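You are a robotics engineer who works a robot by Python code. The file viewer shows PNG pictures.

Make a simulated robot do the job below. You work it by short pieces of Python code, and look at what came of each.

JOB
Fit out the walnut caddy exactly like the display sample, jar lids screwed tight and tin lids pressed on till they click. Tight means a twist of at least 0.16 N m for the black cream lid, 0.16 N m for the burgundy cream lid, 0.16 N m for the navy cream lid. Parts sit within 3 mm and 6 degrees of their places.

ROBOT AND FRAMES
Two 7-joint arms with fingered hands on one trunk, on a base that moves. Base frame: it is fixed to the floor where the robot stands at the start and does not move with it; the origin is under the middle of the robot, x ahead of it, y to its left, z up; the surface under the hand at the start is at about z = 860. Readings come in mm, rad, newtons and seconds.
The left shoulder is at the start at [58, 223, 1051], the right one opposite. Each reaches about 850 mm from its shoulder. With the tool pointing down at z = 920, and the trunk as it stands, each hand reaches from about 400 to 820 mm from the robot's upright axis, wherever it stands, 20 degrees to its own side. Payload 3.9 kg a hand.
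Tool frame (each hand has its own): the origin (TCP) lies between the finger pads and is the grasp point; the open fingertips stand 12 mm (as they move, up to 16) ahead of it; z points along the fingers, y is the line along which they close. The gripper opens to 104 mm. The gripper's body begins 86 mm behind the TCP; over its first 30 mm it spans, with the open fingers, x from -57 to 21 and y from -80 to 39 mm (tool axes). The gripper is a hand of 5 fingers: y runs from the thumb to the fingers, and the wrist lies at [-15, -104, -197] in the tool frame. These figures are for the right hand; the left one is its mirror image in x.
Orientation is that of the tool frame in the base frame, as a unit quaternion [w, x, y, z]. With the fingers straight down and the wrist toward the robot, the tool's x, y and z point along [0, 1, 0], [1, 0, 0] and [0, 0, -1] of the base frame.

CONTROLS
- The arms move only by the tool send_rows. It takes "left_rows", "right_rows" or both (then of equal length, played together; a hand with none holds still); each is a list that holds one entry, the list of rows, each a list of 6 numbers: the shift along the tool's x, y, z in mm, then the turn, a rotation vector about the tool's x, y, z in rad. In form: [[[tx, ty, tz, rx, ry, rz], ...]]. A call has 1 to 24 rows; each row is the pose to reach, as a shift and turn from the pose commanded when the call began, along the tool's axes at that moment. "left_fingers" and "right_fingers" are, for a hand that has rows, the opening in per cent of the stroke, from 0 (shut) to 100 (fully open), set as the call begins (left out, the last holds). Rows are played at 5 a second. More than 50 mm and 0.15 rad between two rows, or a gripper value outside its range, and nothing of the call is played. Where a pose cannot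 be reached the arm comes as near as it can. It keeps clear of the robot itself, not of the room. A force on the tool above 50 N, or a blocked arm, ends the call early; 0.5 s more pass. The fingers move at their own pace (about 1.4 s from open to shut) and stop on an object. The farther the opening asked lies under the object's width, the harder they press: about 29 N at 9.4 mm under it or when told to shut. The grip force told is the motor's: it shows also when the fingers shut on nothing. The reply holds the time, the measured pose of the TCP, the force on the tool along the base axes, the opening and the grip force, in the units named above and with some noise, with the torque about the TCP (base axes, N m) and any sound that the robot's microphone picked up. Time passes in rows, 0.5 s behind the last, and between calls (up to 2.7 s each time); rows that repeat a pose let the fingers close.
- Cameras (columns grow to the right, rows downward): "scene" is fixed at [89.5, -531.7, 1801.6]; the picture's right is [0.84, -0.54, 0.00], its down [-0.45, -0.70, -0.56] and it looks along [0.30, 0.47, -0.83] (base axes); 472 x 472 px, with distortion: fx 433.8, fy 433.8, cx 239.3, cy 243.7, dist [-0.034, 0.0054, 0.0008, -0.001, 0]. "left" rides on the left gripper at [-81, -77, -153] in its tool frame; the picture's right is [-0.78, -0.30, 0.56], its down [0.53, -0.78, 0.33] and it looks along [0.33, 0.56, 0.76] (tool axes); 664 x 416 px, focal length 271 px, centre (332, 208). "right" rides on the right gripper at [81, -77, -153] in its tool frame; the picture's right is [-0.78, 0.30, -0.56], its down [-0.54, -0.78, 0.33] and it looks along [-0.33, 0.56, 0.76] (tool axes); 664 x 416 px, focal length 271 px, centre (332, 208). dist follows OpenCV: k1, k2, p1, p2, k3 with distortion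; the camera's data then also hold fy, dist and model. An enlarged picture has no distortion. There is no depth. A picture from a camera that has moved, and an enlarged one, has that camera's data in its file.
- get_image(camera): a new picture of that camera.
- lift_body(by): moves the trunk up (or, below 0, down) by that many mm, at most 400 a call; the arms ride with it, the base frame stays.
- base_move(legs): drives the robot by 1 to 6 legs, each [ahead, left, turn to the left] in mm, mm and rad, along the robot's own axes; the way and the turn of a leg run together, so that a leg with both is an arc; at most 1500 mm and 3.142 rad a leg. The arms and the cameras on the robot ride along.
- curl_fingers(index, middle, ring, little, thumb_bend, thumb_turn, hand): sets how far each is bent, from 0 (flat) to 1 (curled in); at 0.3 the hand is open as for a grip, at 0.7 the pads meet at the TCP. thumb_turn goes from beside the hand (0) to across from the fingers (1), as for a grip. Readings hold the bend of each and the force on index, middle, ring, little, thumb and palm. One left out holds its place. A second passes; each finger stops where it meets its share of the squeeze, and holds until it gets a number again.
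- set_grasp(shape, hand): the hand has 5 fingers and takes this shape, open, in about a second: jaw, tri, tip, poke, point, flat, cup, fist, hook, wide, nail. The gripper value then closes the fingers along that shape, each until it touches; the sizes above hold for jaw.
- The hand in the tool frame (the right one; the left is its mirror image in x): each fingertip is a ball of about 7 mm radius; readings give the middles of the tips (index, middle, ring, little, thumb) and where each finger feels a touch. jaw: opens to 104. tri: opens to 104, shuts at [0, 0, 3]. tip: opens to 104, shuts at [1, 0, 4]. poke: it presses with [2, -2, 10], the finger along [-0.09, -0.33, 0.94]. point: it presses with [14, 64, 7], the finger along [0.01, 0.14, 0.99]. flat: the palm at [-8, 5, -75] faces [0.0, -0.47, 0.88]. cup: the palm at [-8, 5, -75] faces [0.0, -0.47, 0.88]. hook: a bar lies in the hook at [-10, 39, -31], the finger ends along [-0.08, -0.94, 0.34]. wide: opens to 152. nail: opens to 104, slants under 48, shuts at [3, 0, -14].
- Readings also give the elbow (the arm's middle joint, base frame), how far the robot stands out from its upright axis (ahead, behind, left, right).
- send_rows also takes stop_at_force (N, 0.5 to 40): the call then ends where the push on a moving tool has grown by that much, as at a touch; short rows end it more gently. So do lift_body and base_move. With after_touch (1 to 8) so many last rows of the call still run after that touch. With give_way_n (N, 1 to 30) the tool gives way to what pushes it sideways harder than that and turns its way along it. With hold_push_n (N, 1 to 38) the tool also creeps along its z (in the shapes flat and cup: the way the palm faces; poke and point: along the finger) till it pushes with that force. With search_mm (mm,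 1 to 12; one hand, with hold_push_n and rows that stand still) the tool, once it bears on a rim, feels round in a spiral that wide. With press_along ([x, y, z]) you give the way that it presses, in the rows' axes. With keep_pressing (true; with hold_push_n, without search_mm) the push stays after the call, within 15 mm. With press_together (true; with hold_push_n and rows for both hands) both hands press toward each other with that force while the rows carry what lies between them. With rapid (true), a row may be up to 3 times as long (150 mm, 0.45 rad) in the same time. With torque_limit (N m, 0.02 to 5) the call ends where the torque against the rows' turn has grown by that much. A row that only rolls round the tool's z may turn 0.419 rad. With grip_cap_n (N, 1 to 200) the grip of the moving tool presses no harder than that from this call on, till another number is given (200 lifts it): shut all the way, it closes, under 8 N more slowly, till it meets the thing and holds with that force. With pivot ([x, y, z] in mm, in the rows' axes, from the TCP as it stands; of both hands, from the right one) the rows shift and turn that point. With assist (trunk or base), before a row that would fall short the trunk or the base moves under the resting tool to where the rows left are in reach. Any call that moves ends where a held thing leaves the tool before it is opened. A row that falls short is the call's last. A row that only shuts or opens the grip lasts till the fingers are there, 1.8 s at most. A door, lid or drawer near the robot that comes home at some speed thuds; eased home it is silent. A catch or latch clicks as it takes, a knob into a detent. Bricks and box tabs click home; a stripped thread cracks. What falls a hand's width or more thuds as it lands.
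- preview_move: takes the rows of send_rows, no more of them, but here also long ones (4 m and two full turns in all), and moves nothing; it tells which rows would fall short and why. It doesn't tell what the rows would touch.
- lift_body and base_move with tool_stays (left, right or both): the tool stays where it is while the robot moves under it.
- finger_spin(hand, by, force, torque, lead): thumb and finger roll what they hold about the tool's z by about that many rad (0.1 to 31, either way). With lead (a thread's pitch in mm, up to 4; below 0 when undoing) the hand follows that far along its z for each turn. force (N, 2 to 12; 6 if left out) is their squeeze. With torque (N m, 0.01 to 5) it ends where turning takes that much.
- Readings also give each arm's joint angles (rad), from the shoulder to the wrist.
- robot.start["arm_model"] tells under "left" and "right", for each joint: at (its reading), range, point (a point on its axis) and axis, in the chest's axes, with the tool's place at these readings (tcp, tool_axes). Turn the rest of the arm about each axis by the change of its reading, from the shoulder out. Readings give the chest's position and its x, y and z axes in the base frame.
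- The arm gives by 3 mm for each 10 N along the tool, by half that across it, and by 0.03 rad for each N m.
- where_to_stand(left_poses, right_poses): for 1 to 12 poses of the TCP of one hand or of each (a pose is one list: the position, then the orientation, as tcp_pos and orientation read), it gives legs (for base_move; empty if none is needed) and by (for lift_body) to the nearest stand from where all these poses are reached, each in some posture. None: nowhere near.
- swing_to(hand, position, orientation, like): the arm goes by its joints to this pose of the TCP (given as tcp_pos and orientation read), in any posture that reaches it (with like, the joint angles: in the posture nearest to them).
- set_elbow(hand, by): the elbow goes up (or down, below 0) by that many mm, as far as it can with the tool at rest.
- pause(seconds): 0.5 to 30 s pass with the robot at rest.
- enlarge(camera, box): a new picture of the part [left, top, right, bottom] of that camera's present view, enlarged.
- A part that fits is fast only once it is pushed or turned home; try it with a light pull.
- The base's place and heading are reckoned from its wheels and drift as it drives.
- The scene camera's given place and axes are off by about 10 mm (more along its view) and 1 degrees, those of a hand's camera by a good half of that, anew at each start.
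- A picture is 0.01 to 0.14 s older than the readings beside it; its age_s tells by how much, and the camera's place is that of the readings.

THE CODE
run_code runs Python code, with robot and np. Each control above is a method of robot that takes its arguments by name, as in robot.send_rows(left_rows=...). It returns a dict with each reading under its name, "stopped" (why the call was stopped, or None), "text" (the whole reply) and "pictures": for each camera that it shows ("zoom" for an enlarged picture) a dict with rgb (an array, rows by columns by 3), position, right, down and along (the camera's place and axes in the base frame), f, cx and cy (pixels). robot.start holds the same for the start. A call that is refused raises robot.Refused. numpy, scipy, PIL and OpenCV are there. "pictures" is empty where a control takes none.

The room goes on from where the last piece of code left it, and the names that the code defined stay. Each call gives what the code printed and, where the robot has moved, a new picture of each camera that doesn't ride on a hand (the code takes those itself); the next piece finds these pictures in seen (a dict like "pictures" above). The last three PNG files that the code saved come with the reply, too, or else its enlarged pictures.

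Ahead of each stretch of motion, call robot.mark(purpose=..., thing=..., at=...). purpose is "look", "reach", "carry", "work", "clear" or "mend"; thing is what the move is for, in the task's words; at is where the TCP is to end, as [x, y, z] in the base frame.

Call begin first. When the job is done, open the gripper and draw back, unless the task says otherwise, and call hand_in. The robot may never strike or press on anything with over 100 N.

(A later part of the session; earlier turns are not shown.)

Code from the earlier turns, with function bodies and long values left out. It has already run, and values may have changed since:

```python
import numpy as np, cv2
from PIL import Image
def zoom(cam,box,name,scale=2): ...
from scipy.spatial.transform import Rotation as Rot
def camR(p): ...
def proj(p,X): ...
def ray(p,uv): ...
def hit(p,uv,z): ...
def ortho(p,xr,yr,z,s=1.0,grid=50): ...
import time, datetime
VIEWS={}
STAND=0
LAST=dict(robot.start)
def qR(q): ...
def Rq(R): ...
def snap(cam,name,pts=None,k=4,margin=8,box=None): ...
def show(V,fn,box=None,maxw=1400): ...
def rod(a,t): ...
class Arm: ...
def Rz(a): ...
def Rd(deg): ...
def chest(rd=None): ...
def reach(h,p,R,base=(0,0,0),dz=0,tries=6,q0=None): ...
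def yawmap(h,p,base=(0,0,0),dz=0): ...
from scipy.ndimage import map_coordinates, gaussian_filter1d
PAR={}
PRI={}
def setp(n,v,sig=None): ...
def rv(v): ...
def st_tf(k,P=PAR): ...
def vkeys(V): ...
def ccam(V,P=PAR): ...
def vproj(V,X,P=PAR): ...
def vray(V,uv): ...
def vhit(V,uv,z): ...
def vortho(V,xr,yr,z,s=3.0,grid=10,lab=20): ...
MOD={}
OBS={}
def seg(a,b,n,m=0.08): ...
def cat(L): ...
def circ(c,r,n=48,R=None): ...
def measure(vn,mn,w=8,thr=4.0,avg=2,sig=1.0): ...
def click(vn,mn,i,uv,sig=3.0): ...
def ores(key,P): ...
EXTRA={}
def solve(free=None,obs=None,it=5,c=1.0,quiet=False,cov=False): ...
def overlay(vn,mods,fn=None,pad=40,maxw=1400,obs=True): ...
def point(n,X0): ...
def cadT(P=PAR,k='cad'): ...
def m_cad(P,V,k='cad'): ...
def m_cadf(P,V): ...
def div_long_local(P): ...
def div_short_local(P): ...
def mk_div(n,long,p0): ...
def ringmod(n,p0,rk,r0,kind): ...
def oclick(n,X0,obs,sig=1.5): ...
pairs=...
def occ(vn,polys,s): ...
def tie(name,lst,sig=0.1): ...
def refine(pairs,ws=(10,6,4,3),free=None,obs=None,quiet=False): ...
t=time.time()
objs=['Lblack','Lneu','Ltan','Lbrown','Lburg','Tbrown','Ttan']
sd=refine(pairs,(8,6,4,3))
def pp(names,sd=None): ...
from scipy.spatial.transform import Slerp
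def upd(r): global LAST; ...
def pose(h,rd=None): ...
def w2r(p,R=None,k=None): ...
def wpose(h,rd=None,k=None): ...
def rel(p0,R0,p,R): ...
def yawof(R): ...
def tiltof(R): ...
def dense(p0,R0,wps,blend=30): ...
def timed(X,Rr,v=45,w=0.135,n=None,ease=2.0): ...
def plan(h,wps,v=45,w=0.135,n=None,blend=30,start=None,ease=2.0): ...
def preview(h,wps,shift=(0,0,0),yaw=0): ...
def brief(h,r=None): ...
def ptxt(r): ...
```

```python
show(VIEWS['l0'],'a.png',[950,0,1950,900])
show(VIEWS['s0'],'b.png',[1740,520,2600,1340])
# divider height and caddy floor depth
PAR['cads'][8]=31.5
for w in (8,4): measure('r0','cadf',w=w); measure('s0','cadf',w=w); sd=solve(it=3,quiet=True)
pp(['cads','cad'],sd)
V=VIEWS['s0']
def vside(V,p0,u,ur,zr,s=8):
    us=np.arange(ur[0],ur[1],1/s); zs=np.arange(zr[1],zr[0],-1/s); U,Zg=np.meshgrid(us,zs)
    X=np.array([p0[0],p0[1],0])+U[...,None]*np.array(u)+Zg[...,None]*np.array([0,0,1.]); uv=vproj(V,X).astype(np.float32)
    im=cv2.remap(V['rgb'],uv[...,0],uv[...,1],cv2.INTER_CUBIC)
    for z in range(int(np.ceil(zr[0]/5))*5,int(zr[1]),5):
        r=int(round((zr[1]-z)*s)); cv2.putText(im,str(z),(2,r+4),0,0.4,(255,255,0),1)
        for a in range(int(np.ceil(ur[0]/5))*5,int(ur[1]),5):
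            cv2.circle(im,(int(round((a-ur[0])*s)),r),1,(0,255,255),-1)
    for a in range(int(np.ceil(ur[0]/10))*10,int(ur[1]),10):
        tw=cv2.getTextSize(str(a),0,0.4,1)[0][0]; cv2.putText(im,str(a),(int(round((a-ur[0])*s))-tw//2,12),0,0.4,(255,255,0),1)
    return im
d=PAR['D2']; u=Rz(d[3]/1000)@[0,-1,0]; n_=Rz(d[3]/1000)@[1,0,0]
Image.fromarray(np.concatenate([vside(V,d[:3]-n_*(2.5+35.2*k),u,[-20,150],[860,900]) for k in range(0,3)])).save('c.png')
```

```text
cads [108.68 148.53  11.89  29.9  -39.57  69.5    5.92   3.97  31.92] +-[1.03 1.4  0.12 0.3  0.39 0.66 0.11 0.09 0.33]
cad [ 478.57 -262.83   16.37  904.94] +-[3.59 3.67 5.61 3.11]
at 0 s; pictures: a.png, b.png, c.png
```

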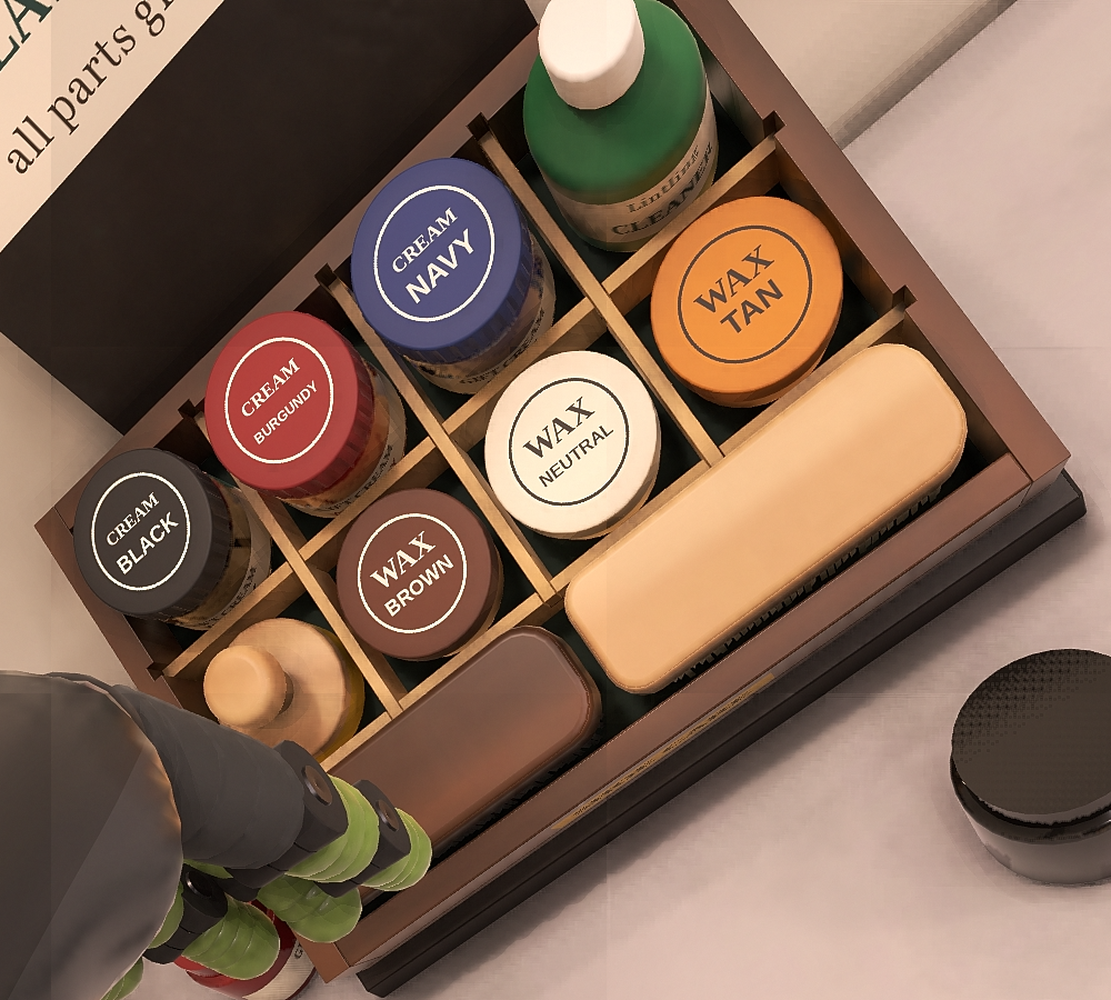

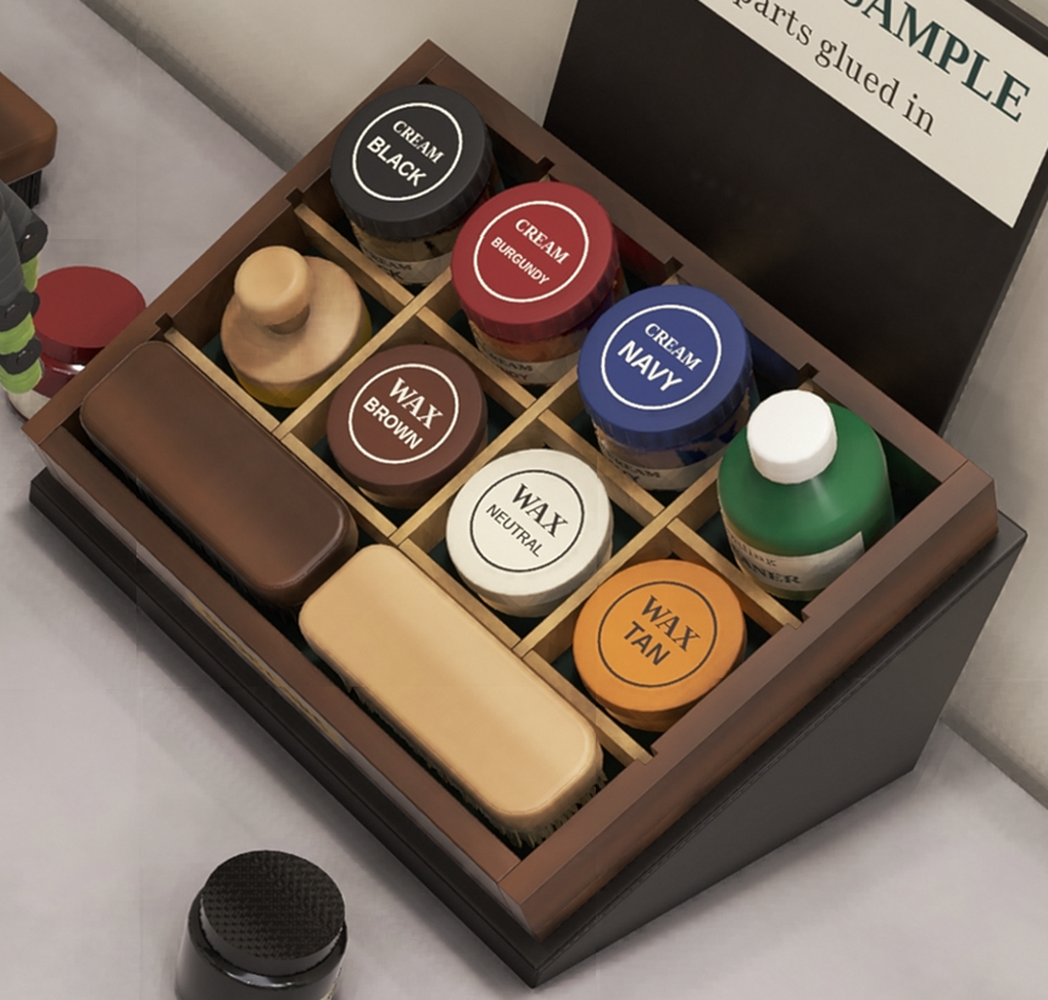

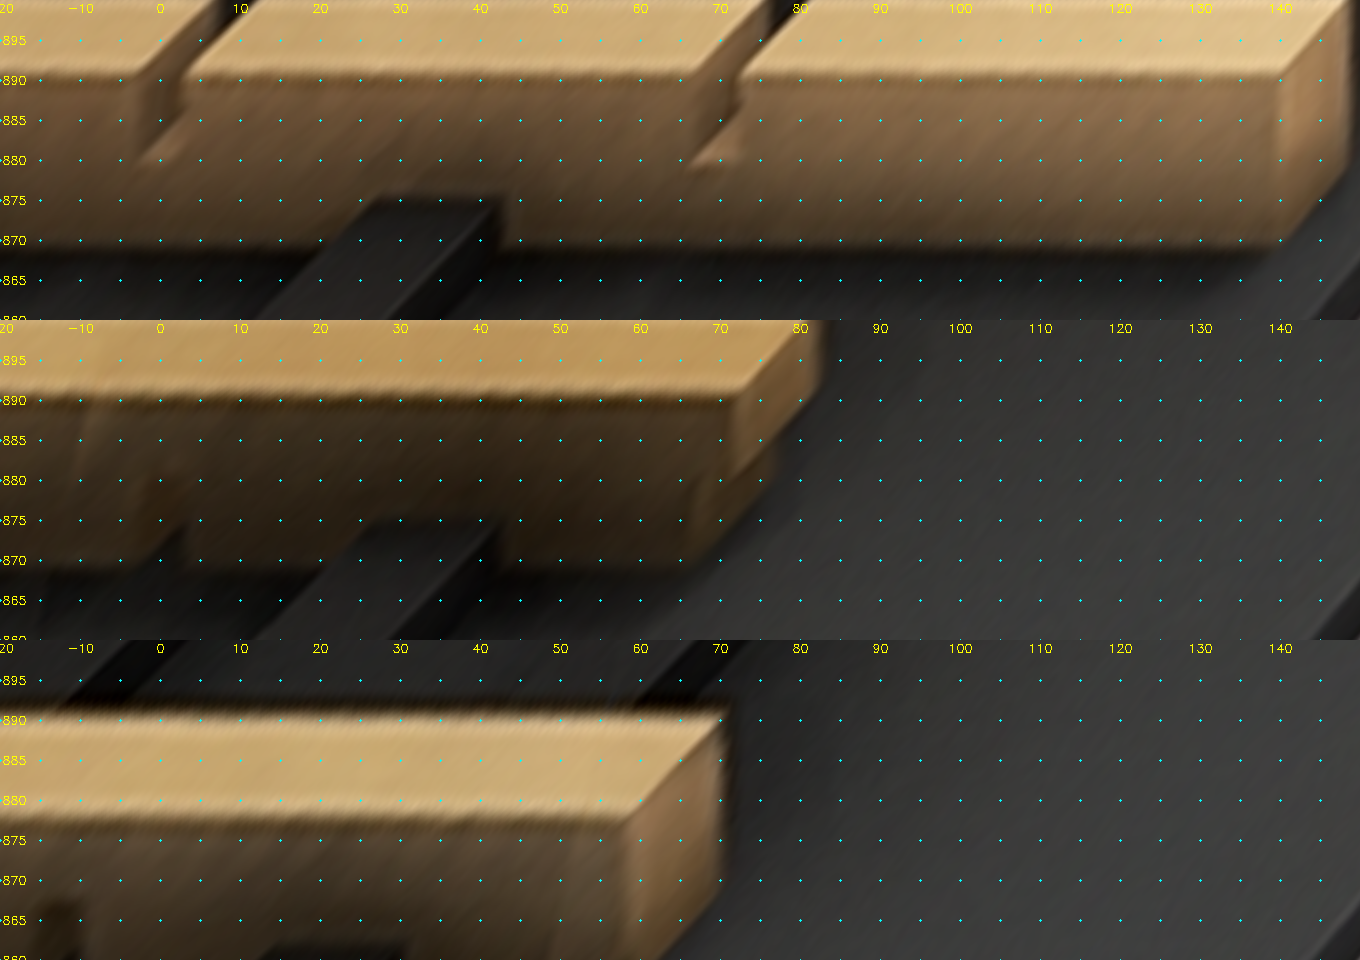

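```python
LOG=[]
def mark(purpose,thing,at): robot.mark(purpose=purpose,thing=thing,at=[float(v) for v in at])
def send(L=None,R=None,lf=None,rf=None,quiet=False,**kw):
    """L,R: lists of (p,R) in the reading frame"""
    st={h:pose(h) for h in('left','right')}; seqs={'left':L,'right':R}; n=max(len(s) for s in seqs.values() if s)
    for h in seqs:
        if seqs[h]: seqs[h]=list(seqs[h])+[seqs[h][-1]]*(n-len(seqs[h]))
    i=0
    while i<n:
        a={}
        for h,f in(('left',lf),('right',rf)):
            if seqs[h]:
                a[h+'_rows']=[[rel(*st[h],*pr) for pr in seqs[h][i:i+24]]]; st[h]=seqs[h][min(i+23,n-1)]
                if f is not None and i==0: a[h+'_fingers']=float(f)
        r=upd(robot.send_rows(**a,**kw)); LOG.append((a,kw,{k:v for k,v in r.items() if k!='pictures'})); i+=24
        if r['stopped']: print('STOPPED:',r['stopped']); break
    extra(r)
    if not quiet:
        for h in seqs:
            if seqs[h]:
                brief(h); p,Rm=pose(h); print('   rows',n,'err',(p-seqs[h][-1][0]).round(2),(Rot.from_matrix(Rm@seqs[h][-1][1].T).as_rotvec()*1000).round(1))
    return r
KNOWN=('time','left_tcp_pos','left_orientation','left_force','left_ft_torque','left_gripper_width','left_finger_force','left_shape','left_bend','left_finger forces','left_fingertips','left_joint angles','left_elbow','trunk travel','robot x','stands out','chest')
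def extra(r):
    for l in r['text'].split('\n'):
        if not l.replace('right_','left_').startswith(KNOWN): print('  |',l)
def go(h,wps,f=None,v=45,w=0.135,n=None,blend=30,hold=0,ease=2.0,**kw):
    s=plan(h,wps,v,w,n,blend,ease=ease); s=s+[s[-1]]*hold
    return send(L=s,lf=f,**kw) if h=='left' else send(R=s,rf=f,**kw)
def go2(lw,rw,lf=None,rf=None,v=45,w=0.135,blend=30,**kw):
    a=plan('left',lw,v,w,None,blend); b=plan('right',rw,v,w,None,blend); n=max(len(a),len(b))
    return send(L=plan('left',lw,v,w,n,blend),R=plan('right',rw,v,w,n,blend),lf=lf,rf=rf,**kw)
def drive(legs,**kw):
    global STAND
    r=upd(robot.base_move(legs=legs,**kw)); old=PAR['st%d'%STAND].copy(); STAND+=1; setp('st%d'%STAND,old,[8,8,10]); extra(r); print(r['stopped'],r['robot x, y, heading'],r['chest position']); return r
mark('reach','long divider',[552,408,886])
r=drive([[10,-180,0]]); print(r['text'])
```

```text
None [11.2, -181.3, -0.0] [29.4, -180.6, 1056.8]
time: 2.0
left_tcp_pos: [575.6, -98.8, 1093.9]
left_orientation: [-0.003, 0.706, 0.708, 0.0]
left_force: [0.4, -0.2, -1.0]
left_ft_torque: [-0.02, 0.01, 0.01]
left_gripper_width: 103.9
left_finger_force: 0.1
left_shape: jaw
left_bend: [0.3, 0.3, 0.3, 0.3, 0.3, 0.97]
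left_finger forces: [0.0, 0.1, 0.0, 0.0, 0.0, 0.0]
left_fingertips: [[-5.5, 58.4, 3.2], [10.8, 58.8, 3.4], [27.3, 59.9, 0.7], [42.8, 57.7, -19.4], [0.3, -59.0, 2.5]]
left_joint angles: [1.792, 0.272, -0.819, 1.513, 0.899, -2.012, 0.86]
left_elbow: [385.7, 121.0, 1082.6]
right_tcp_pos: [407.0, -468.3, 1140.3]
right_orientation: [-0.003, 0.706, 0.708, -0.001]
right_force: [-0.7, 0.2, -0.2]
right_ft_torque: [0.0, -0.01, 0.03]
right_gripper_width: 103.5
right_finger_force: 0.1
right_shape: jaw
right_bend: [0.3, 0.3, 0.3, 0.3, 0.3, 0.97]
right_finger forces: [0.0, 0.0, 0.0, 0.1, 0.0, 0.1]
right_fingertips: [[5.4, 57.3, 3.3], [-11.8, 59.0, 3.6], [-27.8, 58.7, 0.3], [-42.7, 56.9, -18.9], [-0.2, -59.2, 1.6]]
right_joint angles: [0.288, 2.255, 0.515, 1.977, 2.079, -1.251, 0.674]
right_elbow: [60.4, -647.9, 1267.1]
trunk travel left (down, up): [-175.0, 216.0]
robot x, y, heading: [11.2, -181.3, -0.0]
stands out: [642.0, 424.0, 371.0, 554.0]
chest position: [29.4, -180.6, 1056.8]
chest axes: [[0.9858, 0.0017, -0.1679], [-0.0014, 1.0, 0.0022], [0.1679, -0.0019, 0.9858]]
at 2 s; pictures: scene
```

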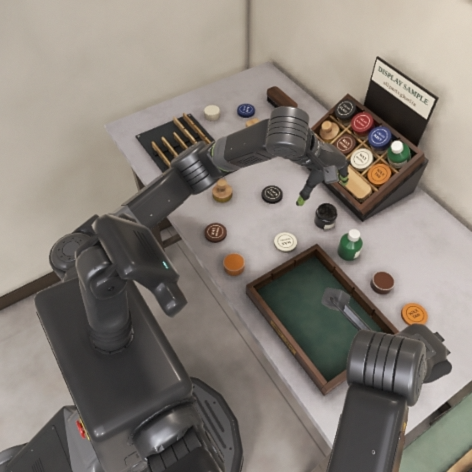

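```python
def snap(cam,name,pts=None,k=4,margin=8,box=None,sets=None):
    """mosaic of enlarged tiles on a fixed grid; only tiles that hold some of pts (world) are taken"""
    b=robot.get_image(camera=cam)['pictures'][cam]
    H,W=b['rgb'].shape[:2]
    f=b['f']*k; cx=b['cx']*k-0.5; cy=b['cy']*k-0.5
    u,v=np.meshgrid(np.arange(W*k,dtype=np.float32),np.arange(H*k,dtype=np.float32))
    x=(u-cx)/f; y=(v-cy)/f
    if b.get('dist') is not None:
        k1,k2,p1,p2,k3=b['dist']; r2=x*x+y*y; ff=1+k1*r2+k2*r2*r2
        x,y=x*ff+2*p1*x*y+p2*(r2+2*x*x), y*ff+p1*(r2+2*y*y)+2*p2*x*y
    bg=cv2.remap(np.ascontiguousarray(b['rgb']),(x*b['f']+b['cx']-0.5).astype(np.float32),(y*b['f']+b['cy']-0.5).astype(np.float32),cv2.INTER_CUBIC)
    can=bg.copy(); mask=np.zeros(can.shape[:2],bool)
    V=dict(cam=cam,name=name,position=np.array(b['position'],float),right=b['right'],down=b['down'],along=b['along'],f=f,cx=cx,cy=cy,rgb=can,mask=mask,stand=STAND,
           rd={k_:v_ for k_,v_ in LAST.items() if k_ not in('pictures','text','arm_model')})
    uv=None
    if pts is not None:
        pts=np.array(pts,float).reshape(-1,3); p_,R_,_=ccam(V); pts=pts[(pts-p_)@R_[:,2]>10]; uv=vproj(V,pts)/k
        uv=uv[(uv[:,0]>-margin)&(uv[:,0]<W+margin)&(uv[:,1]>-margin)&(uv[:,1]<H+margin)]
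        if len(uv)==0: VIEWS[name]=V; print('nothing in view'); return V
        box=[max(0,uv[:,0].min()-margin),max(0,uv[:,1].min()-margin),min(W,uv[:,0].max()+margin),min(H,uv[:,1].max()+margin)]
    if box is None: box=[0,0,W,H]
    tw,th=W/k,H/k; ov=0.92 if cam=='scene' else 1.0
    nx=max(1,int(np.ceil((box[2]-box[0]-tw)/(tw*ov)-1e-6))+1); ny=max(1,int(np.ceil((box[3]-box[1]-th)/(th*ov)-1e-6))+1)
    cxs=np.linspace(box[0]+tw/2,box[2]-tw/2,nx) if nx>1 else [(box[0]+box[2])/2]
    cys=np.linspace(box[1]+th/2,box[3]-th/2,ny) if ny>1 else [(box[1]+box[3])/2]
    for a in cxs:
        for c in cys:
            a_=min(max(a,tw/2),W-tw/2); c_=min(max(c,th/2),H-th/2)
            if uv is not None and not((np.abs(uv[:,0]-a_)<tw/2+margin)&(np.abs(uv[:,1]-c_)<th/2+margin)).any(): continue
            p=robot.enlarge(camera=cam,box=[int(round(a_-tw/2)),int(round(c_-th/2)),int(round(a_+tw/2)),int(round(c_+th/2))])['pictures']['zoom']
            s=f/p['f']; M=np.array([[s,0,cx-s*(p['cx']-0.5)],[0,s,cy-s*(p['cy']-0.5)]])
            w=cv2.warpAffine(np.ascontiguousarray(p['rgb']),M,(W*k,H*k),flags=cv2.INTER_CUBIC,borderMode=cv2.BORDER_REPLICATE)
            m=cv2.warpAffine(np.ones(p['rgb'].shape[:2],np.uint8),M,(W*k,H*k),flags=cv2.INTER_NEAREST)>0
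            g=bg[m].mean(0)/np.maximum(w[m].mean(0),1)
            can[m]=np.clip(w[m]*g,0,255).astype(np.uint8); mask|=m
    VIEWS[name]=V
    return V
t=time.time()
snap('scene','s1',k=6,box=[125,75,410,400]); snap('left','l1',k=4,box=[166,0,664,416]); snap('right','r1',k=4,box=[0,0,498,416]); print(time.time()-t)
show(VIEWS['s1'],'a.png',[700,400,1900,1400]);show(VIEWS['l1'],'b.png');show(VIEWS['r1'],'c.png')
```

```text
52.27077102661133
at 2 s; pictures: a.png, b.png, c.png
```

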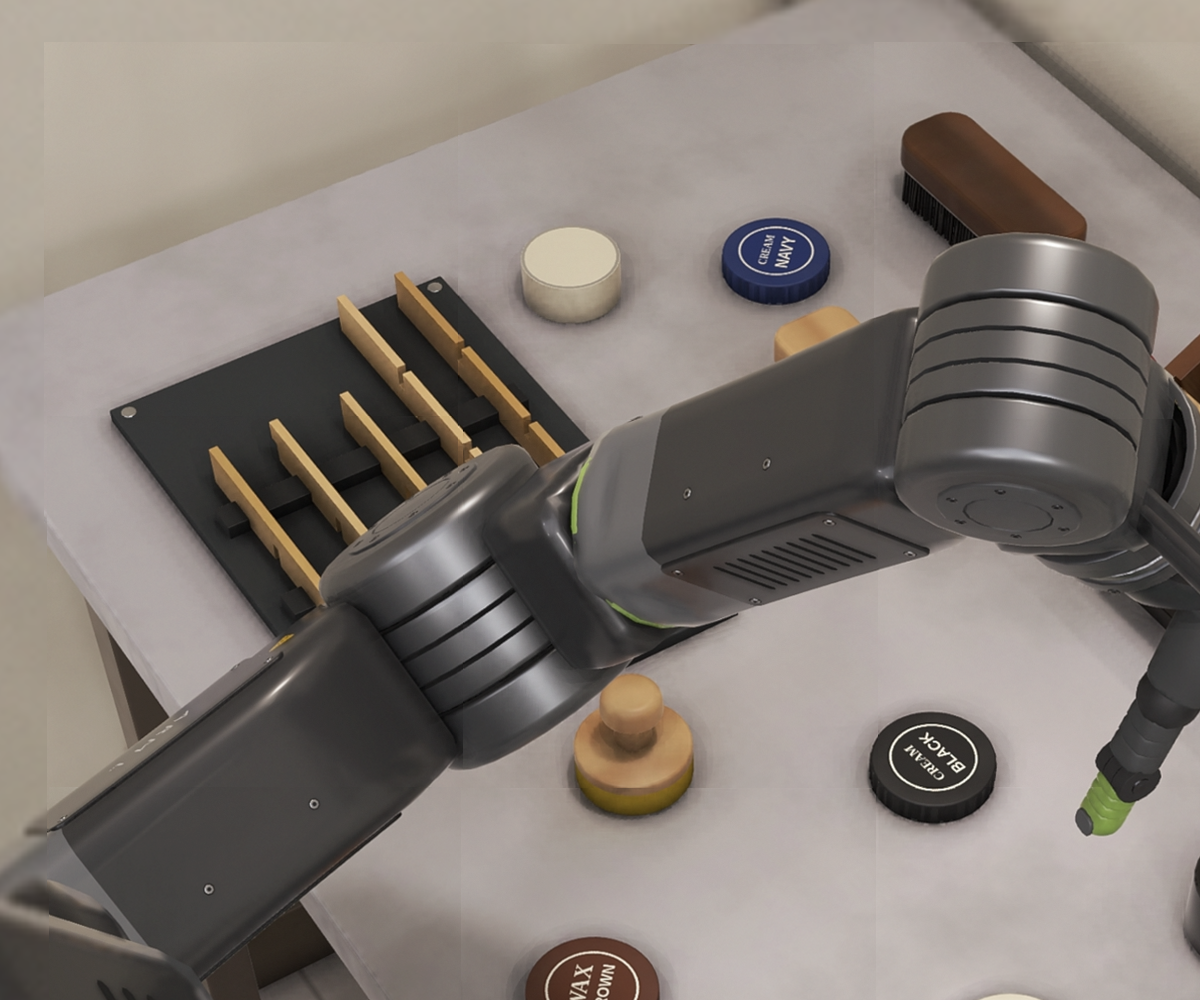

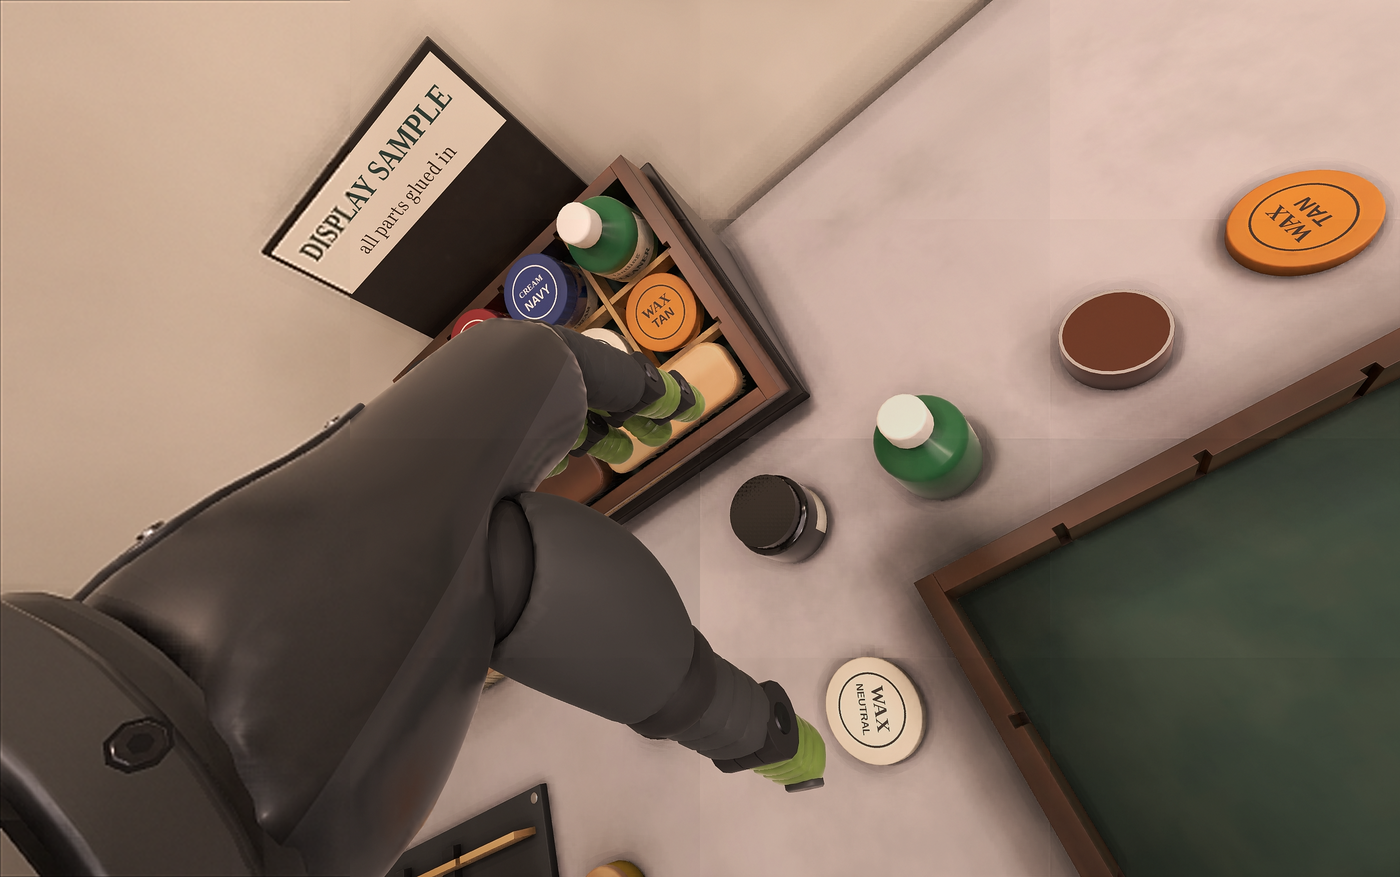

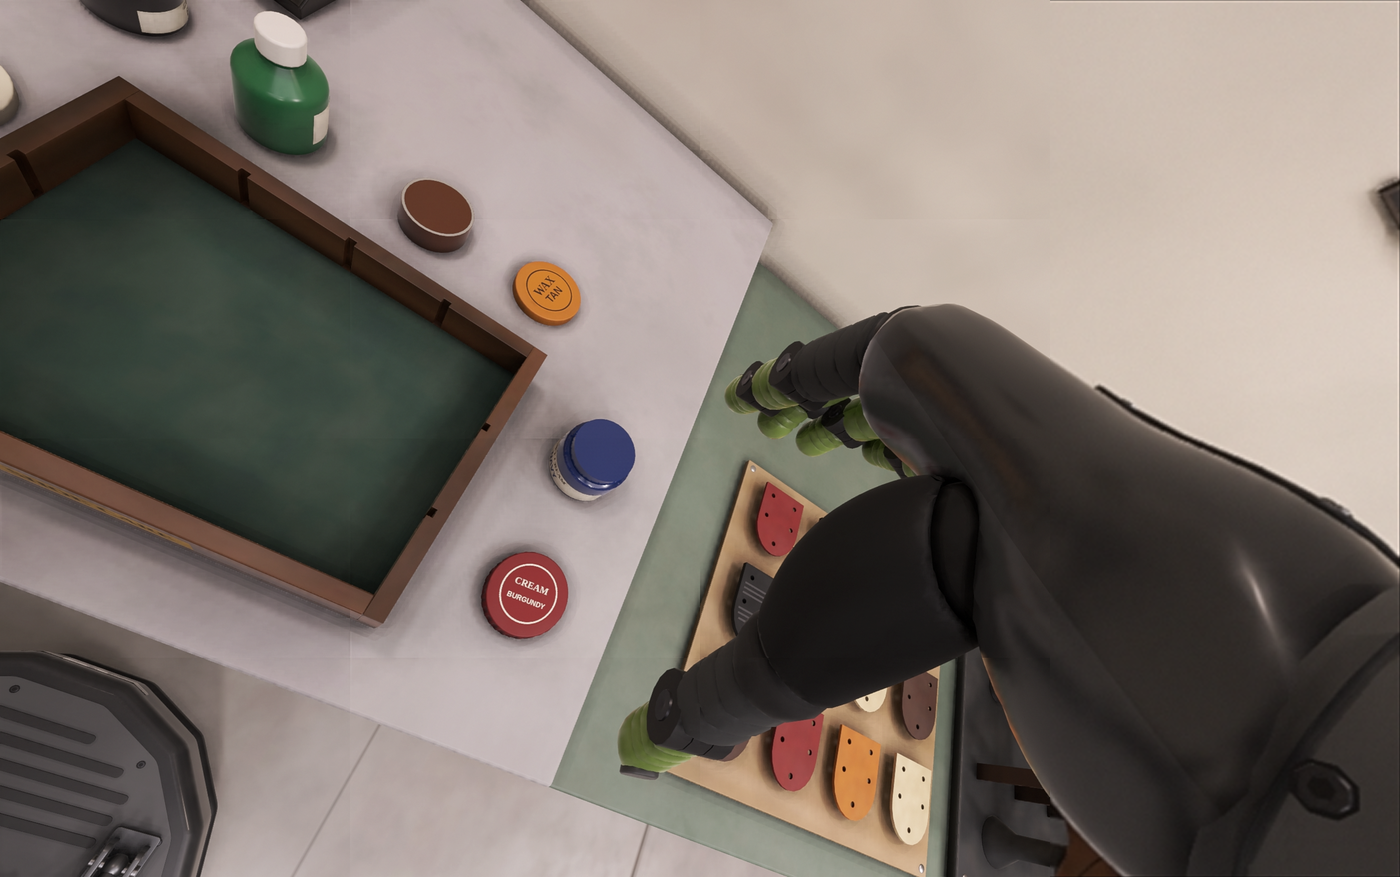

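```python
def measure(vn,mn,w=8,thr=4.0,avg=2,sig=1.0,search=0):
    V=VIEWS[vn]; keys,fn,kind=MOD[mn]; vkeys(V); X,T=fn(PAR,V)
    uv=vproj(V,X); t=vproj(V,X+0.1*T)-uv; t/=np.linalg.norm(t,axis=1)[:,None]+1e-12; n=np.stack([-t[:,1],t[:,0]],1)
    H,W=V['mask'].shape; p,R,f=ccam(V); mg=w+8; ok=(uv[:,0]>mg)&(uv[:,0]<W-mg)&(uv[:,1]>mg)&(uv[:,1]<H-mg)&((X-p)@R[:,2]>0)&np.isfinite(uv).all(1)
    idx=np.where(ok)[0]; idx=idx[V['mask'][uv[idx,1].astype(int),uv[idx,0].astype(int)]]
    if 'occ' in V: idx=idx[~V['occ'][uv[idx,1].astype(int),uv[idx,0].astype(int)]]
    if len(idx)<3: OBS.pop((vn,mn),None); return 0
    def prof(uv,s):
        a=np.arange(-avg,avg+1)
        G=uv[idx,None,None,:]+s[None,:,None,None]*n[idx,None,None,:]+a[None,None,:,None]*t[idx,None,None,:]
        G=G.reshape(len(idx),-1,2).astype(np.float32)
        I=cv2.remap(V['rgb'],G[...,0],G[...,1],cv2.INTER_LINEAR,borderMode=cv2.BORDER_REPLICATE).astype(float).reshape(len(idx),len(s),len(a),3).mean(2)
        if kind=='edge': return np.linalg.norm(gaussian_filter1d(I,2*sig,axis=1,order=1),axis=2)*2
        return gaussian_filter1d(I.mean(2),3*sig,axis=1,order=2)*8*(1 if kind=='dark' else -1)
    if search:
        s=np.arange(-1.5*search-6,1.5*search+6.01,0.5); r=gaussian_filter1d(np.sqrt(np.clip(prof(uv,s),0,40)),2.5,axis=1)
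        g=np.arange(-search,search+0.1,1.0); D=np.stack(np.meshgrid(g,g),-1).reshape(-1,2)
        j=np.clip(np.round((n[idx]@D.T-s[0])/0.5).astype(int),0,len(s)-1); scv=np.take_along_axis(r,j,1).mean(0)-0.002*np.linalg.norm(D,axis=1); uv=uv+D[np.argmax(scv)]
    s=np.arange(-w-6,w+6.01,0.5); r=prof(uv,s)
    wt=np.exp(-0.5*(s/(w*0.9))**2)*(np.abs(s)<=w)
    pk=np.zeros_like(r,bool); pk[:,1:-1]=(r[:,1:-1]>=r[:,:-2])&(r[:,1:-1]>r[:,2:])
    j=np.argmax(r*wt*pk,1); j=np.clip(j,1,len(s)-2); ii=np.arange(len(idx)); y0,y1,y2=r[ii,j-1],r[ii,j],r[ii,j+1]
    d=s[j]+0.5*np.clip(0.5*(y0-y2)/(y0-2*y1+y2-1e-9),-1,1); g=(y1>thr)&(np.abs(s[j])<=w)
    if g.sum()<3: OBS.pop((vn,mn),None); return 0
    OBS[(vn,mn)]=dict(idx=idx[g],uv=uv[idx[g]]+d[g,None]*n[idx[g]],n=n[idx[g]],sig=1.0)
    return int(g.sum())
def addviews(d,search=30,free=None,quiet=False,allobs=True,ws=(6,4,3)):
    pr=[(v,m) for v in d for m in d[v]]
    for v,m in pr: measure(v,m,w=5,search=search)
    ob=None if allobs else pr
    solve(free=free,obs=ob,it=6,c=3,quiet=True)
    sd=refine(pr,ws,free=free,obs=ob,quiet=True)
    if not quiet: print('; '.join('%s/%s n%d m%.2f'%(k[0],k[1],len(OBS[k]['idx']),np.median(np.abs(ores(k,PAR)))) for k in pr if k in OBS))
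    return sd
for k in [k for k in OBS if k[1][0]=='p']: OBS.pop(k)
PAR['dls'][4]=22; PAR['dss'][:]=[142.3,22]
mk_div('S1',False,[482.3,396,891.2,6,0,0]); mk_div('S2',False,[442.5,396,891.2,6,0,0]); mk_div('S3',False,[407.5,396,891.2,6,0,0])
tie('d',[('D1',2),('D2',2),('S1',2),('S2',2),('S3',2)])
ringmod('Lnavy',vhit(VIEWS['s1'],[700+776,400+250],874.7),'rk_jl',20.3,'bright'); tie('jl',[('Lblack',2),('Lburg',2),('Lnavy',2)])
occ('s1',[[(700,1230),(1020,990),(1130,850),(1220,835),(1270,850),(1610,690),(1700,620),(1900,700),(1900,1250),(1620,960),(1140,1180),(880,1400),(700,1400)]],1)
VIEWS['l1']['occ']=VIEWS['l0']['occ']; VIEWS['r1']['occ']=VIEWS['r0']['occ']
sd=addviews({'s1':['cad','D1','D2','S1','S2','S3','Lnavy','Lblack','Lneu','Lbrown','Ttan'],'s0':['S1','S2','S3'],'l1':['cad','Lneu','Ltan','Tbrown'],'r1':['cad','Ltan','Lburg','Tbrown']})
pp([n for n in PAR if n[0]!='p'],sd)
overlay('s1',['D1','D2','S1','S2','S3','Lnavy'],'a.png'); overlay('s1',['cad'],'b.png')
```

```text
s1/cad n198 m0.21; s1/D1 n52 m0.08; s1/D2 n44 m0.07; s1/S1 n25 m0.08; s1/S2 n32 m0.06; s1/S3 n37 m0.04; s1/Lnavy n60 m0.02; s1/Lblack n60 m0.10; s1/Lneu n60 m0.09; s1/Lbrown n60 m0.04; s1/Ttan n39 m0.35; s0/S1 n38 m0.04; s0/S2 n34 m0.04; s0/S3 n30 m0.05; l1/cad n98 m0.18; l1/Lneu n60 m0.07; l1/Ltan n60 m0.15; l1/Tbrown n60 m1.00; r1/cad n184 m0.12; r1/Ltan n60 m0.03; r1/Lburg n60 m0.08; r1/Tbrown n60 m0.16
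c_scene [-3.3   3.75  7.13 10.74 -1.76  1.   -2.44] +-[ 4.29  3.88 10.94  0.67  3.22  4.59  1.72]
c_left [-4.39 -1.41 -0.21 -0.21 -9.41  3.87 -0.81] +-[3.73 3.5  4.02 3.33 2.18 4.25 0.89]
c_right [ 0.37  2.88  1.5  -2.08 -7.84  0.53  0.27] +-[3.47 3.62 3.4  3.17 1.99 4.27 0.74]
st0 [0. 0. 0.] +-[0. 0. 0.]
v_r0 [ 0.2  -0.05 -0.21  0.06 -0.11 -0.86] +-[0.23 0.23 0.21 0.58 0.56 0.61]
v_l0 [-0.2   0.05 -0.52 -0.21  0.73  0.46] +-[0.23 0.23 0.2  0.61 0.64 0.62]
cad [ 477.51 -261.28   16.48  910.26] +-[3.71 3.93 5.56 6.69]
cads [107.45 146.7   11.78  29.46 -39.21  68.64   5.91   3.94  31.56] +-[1.62 2.2  0.18 0.45 0.59 1.03 0.1  0.07 0.49]
dls [277.44   4.95  68.88   5.78  26.  ] +-[   4.21    0.09    1.05    0.17 1000.  ]
dss [141.27  26.  ] +-[   2.16 1000.  ]
Lblack [601.55 104.86 880.09] +-[4.93 5.07 7.09]
rk_jl [20.06] +-[0.3]
Lneu [536.38 -47.91 877.01] +-[4.14 3.72 7.13]
rk_tl [20.07] +-[0.3]
Ltan [ 667.91 -379.67  877.05] +-[5.62 5.28 7.13]
Lbrown [399.39  77.75 877.01] +-[3.62 4.62 7.13]
Lburg [ 430.78 -484.05  880.1 ] +-[3.91 6.28 7.09]
Tbrown [ 660.54 -276.61  890.47] +-[5.43 4.32 6.95]
rk_t [25.61] +-[0.39]
Ttan [385.31 -36.88 890.53] +-[3.43 3.66 6.95]
D1 [551.26 392.12 896.18   6.1   -0.09   0.  ] +-[5.18 8.65 6.88 5.58 0.85 1.  ]
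D2 [516.35 391.89 896.18   6.17  -0.16  -0.  ] +-[4.95 8.62 6.88 5.6  0.89 1.  ]
st1 [-0.96  1.22 -0.19] +-[1.05 2.67 0.74]
S1 [481.5  390.9  896.18   6.56   0.11  -0.  ] +-[4.76 8.6  6.88 5.93 0.97 1.  ]
S2 [441.62 392.03 896.18   6.49  -0.08  -0.  ] +-[4.61 8.6  6.88 5.92 0.97 1.  ]
S3 [406.75 390.24 896.18   6.71  -0.03   0.  ] +-[4.53 8.56 6.88 5.9  0.97 1.  ]
Lnavy [741.93 453.74 880.09] +-[7.22 9.69 7.09]
v_l1 [ 0.2  -0.05  0.53  0.27 -0.75 -0.46] +-[0.23 0.23 0.2  0.61 0.64 0.62]
v_r1 [-0.2   0.05  0.21 -0.02  0.14  0.86] +-[0.23 0.23 0.21 0.58 0.56 0.61]
at 2 s; pictures: a.png, b.png
```

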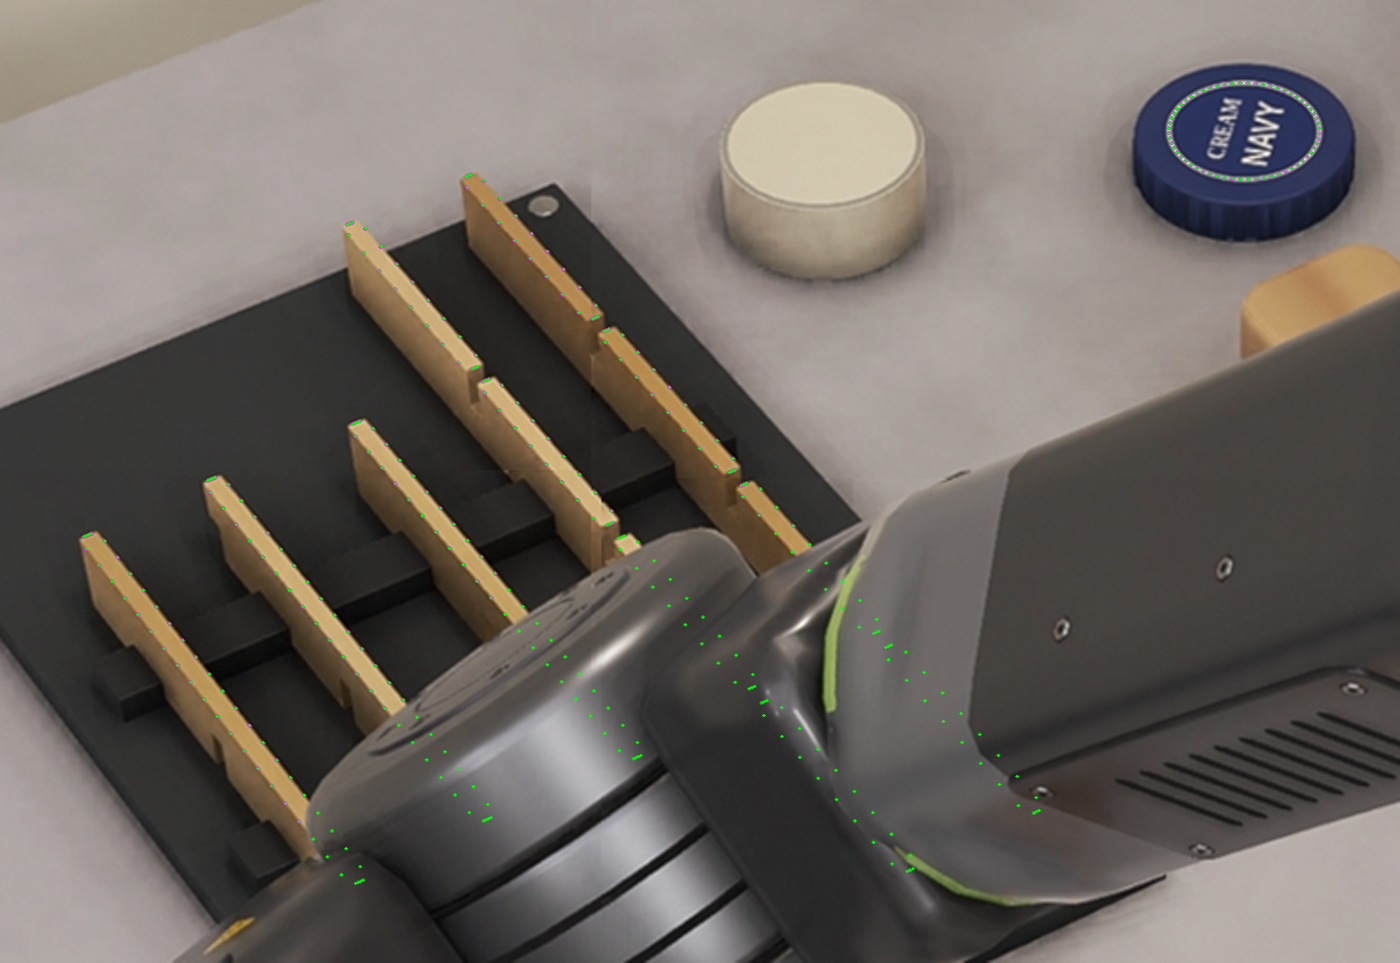

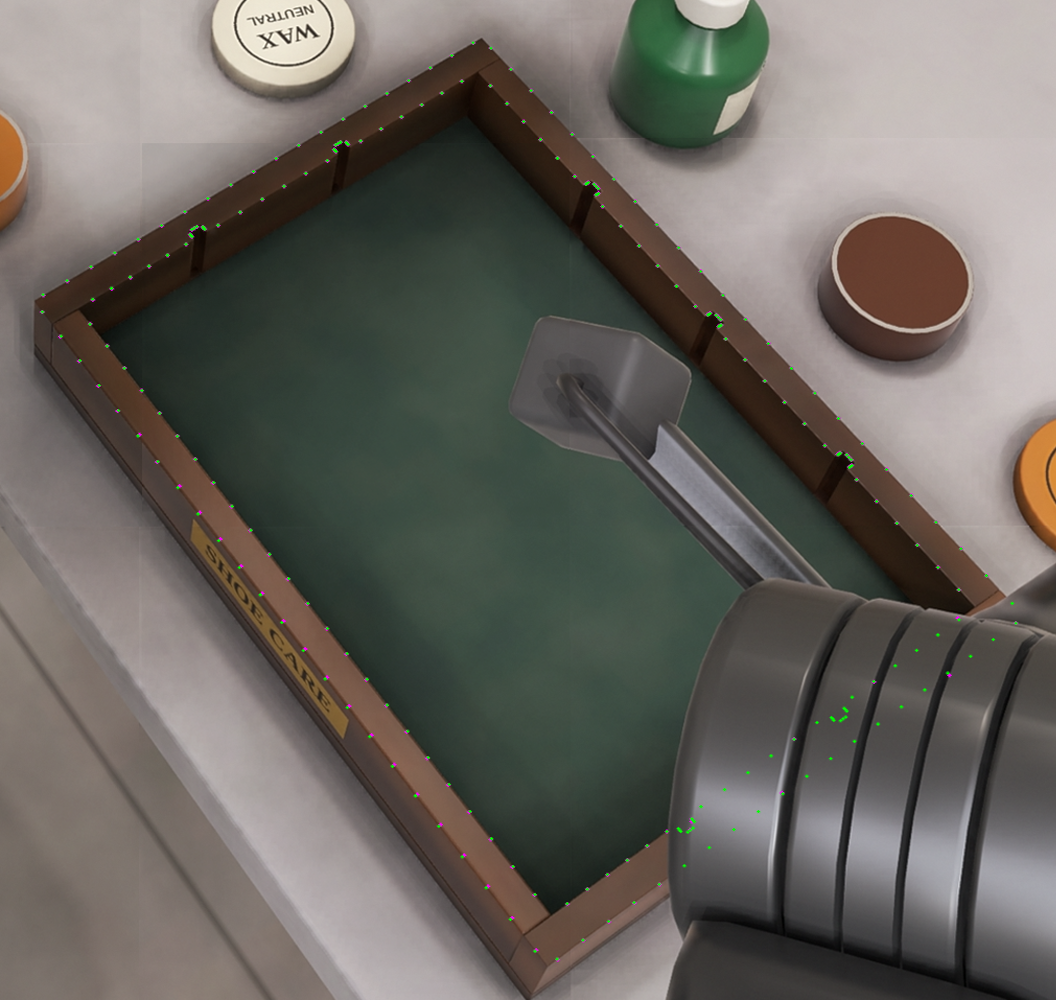

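```python
PRI['dls'][0][4]=22; PRI['dss'][0][1]=22
for n in PAR:
    if n.startswith('v_'): PRI[n][1][:]=[.5,.5,.5,1,1,1]
def vkeys(V):
    if V['cam']=='scene': return ['c_scene']
    n='v_'+V['name']
    if n not in PAR: setp(n,np.zeros(6),[.5,.5,.5,1,1,1])
    return ['c_'+V['cam'],'st%d'%V['stand'],n]
print(ptxt(preview('right',[((500,-545,1045),Rd(85))])))
print(ptxt(preview('left',[((552,408,965),Rd(0)),((552,408,885),Rd(0))])))
```

```text
every row is in reach
every row is in reach
at 2 s; pictures: scene
```

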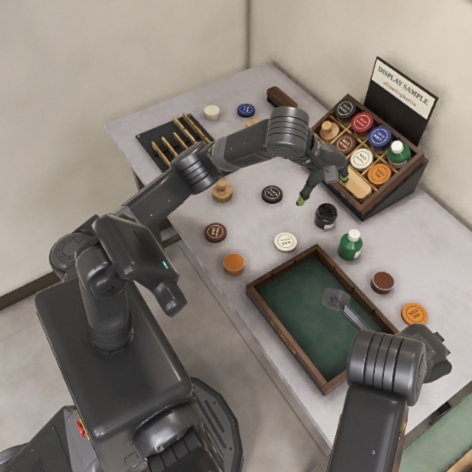

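```python
r=upd(robot.set_grasp(shape='tri',hand='left')); print(r['left_fingertips'],r['left_bend'],r['left_gripper_width'])
r=go2([((552,408,950),Rd(0.35))],[((500,-545,1045),Rd(85))],lf=24)
print(r['left_fingertips'],r['left_bend'],r['chest position'],r['chest axes'],r['left_elbow'],r['right_elbow'])
snap('left','l2',k=4,box=[166,0,664,416]); snap('right','r2',k=4,box=[0,0,498,416])
show(VIEWS['l2'],'a.png');show(VIEWS['r2'],'b.png')
```

```text
[[-9.6, 57.9, 3.2], [8.7, 58.9, 3.9], [25.3, -7.4, -49.7], [37.2, -10.4, -56.7], [0.3, -59.0, 2.5]] [0.31, 0.3, 0.92, 0.92, 0.3, 0.97] 101.9
  | left joints allow a turn about the tool's z of: [0.873, -2.269]
  | right joints allow a turn about the tool's z of: [3.491, -0.698]
left t=6.9 p=[555.32 408.21 949.9 ] yaw=0.15 tilt=[1.4 4.2] F=[-0.5, 0.3, -0.2] M=[0.0, 0.02, 0.02] w=25.7 gf=0.0 ff=[0.1, 0.1, 0.0, 0.1, 0.1, 0.0] q=[1.47, 1.28, -0.86, 1.19, 1.42, -1.33, -0.16]
   rows 14 err [ 3.32  0.21 -0.1 ] [ 1.4  4.2 -3.5]
right t=6.9 p=[ 499.04 -545.38 1046.2 ] yaw=84.60 tilt=[4.1 1.8] F=[0.7, 0.0, 0.5] M=[0.0, -0.01, 0.0] w=103.5 gf=0.1 ff=[0.0, 0.1, 0.2, 0.1, 0.0, 0.0] q=[-0.56, 2.16, 0.83, 1.23, 2.61, -1.58, -1.32]
   rows 14 err [-0.96 -0.38  1.2 ] [ 4.1  1.8 -6.9]
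[[-8.8, 19.6, 4.4], [9.1, 19.0, 3.9], [24.9, -6.7, -55.1], [36.7, -8.1, -60.8], [0.6, -19.4, 3.9]] [0.61, 0.61, 0.95, 0.96, 0.6, 1.0] [30.1, -177.4, 1058.5] [[0.9862, 0.0014, -0.1655], [-0.0015, 1.0, -0.0005], [0.1655, 0.0008, 0.9862]] [173.8, 353.2, 1036.9] [206.1, -666.4, 1187.1]
at 7 s; pictures: scene, a.png, b.png
```

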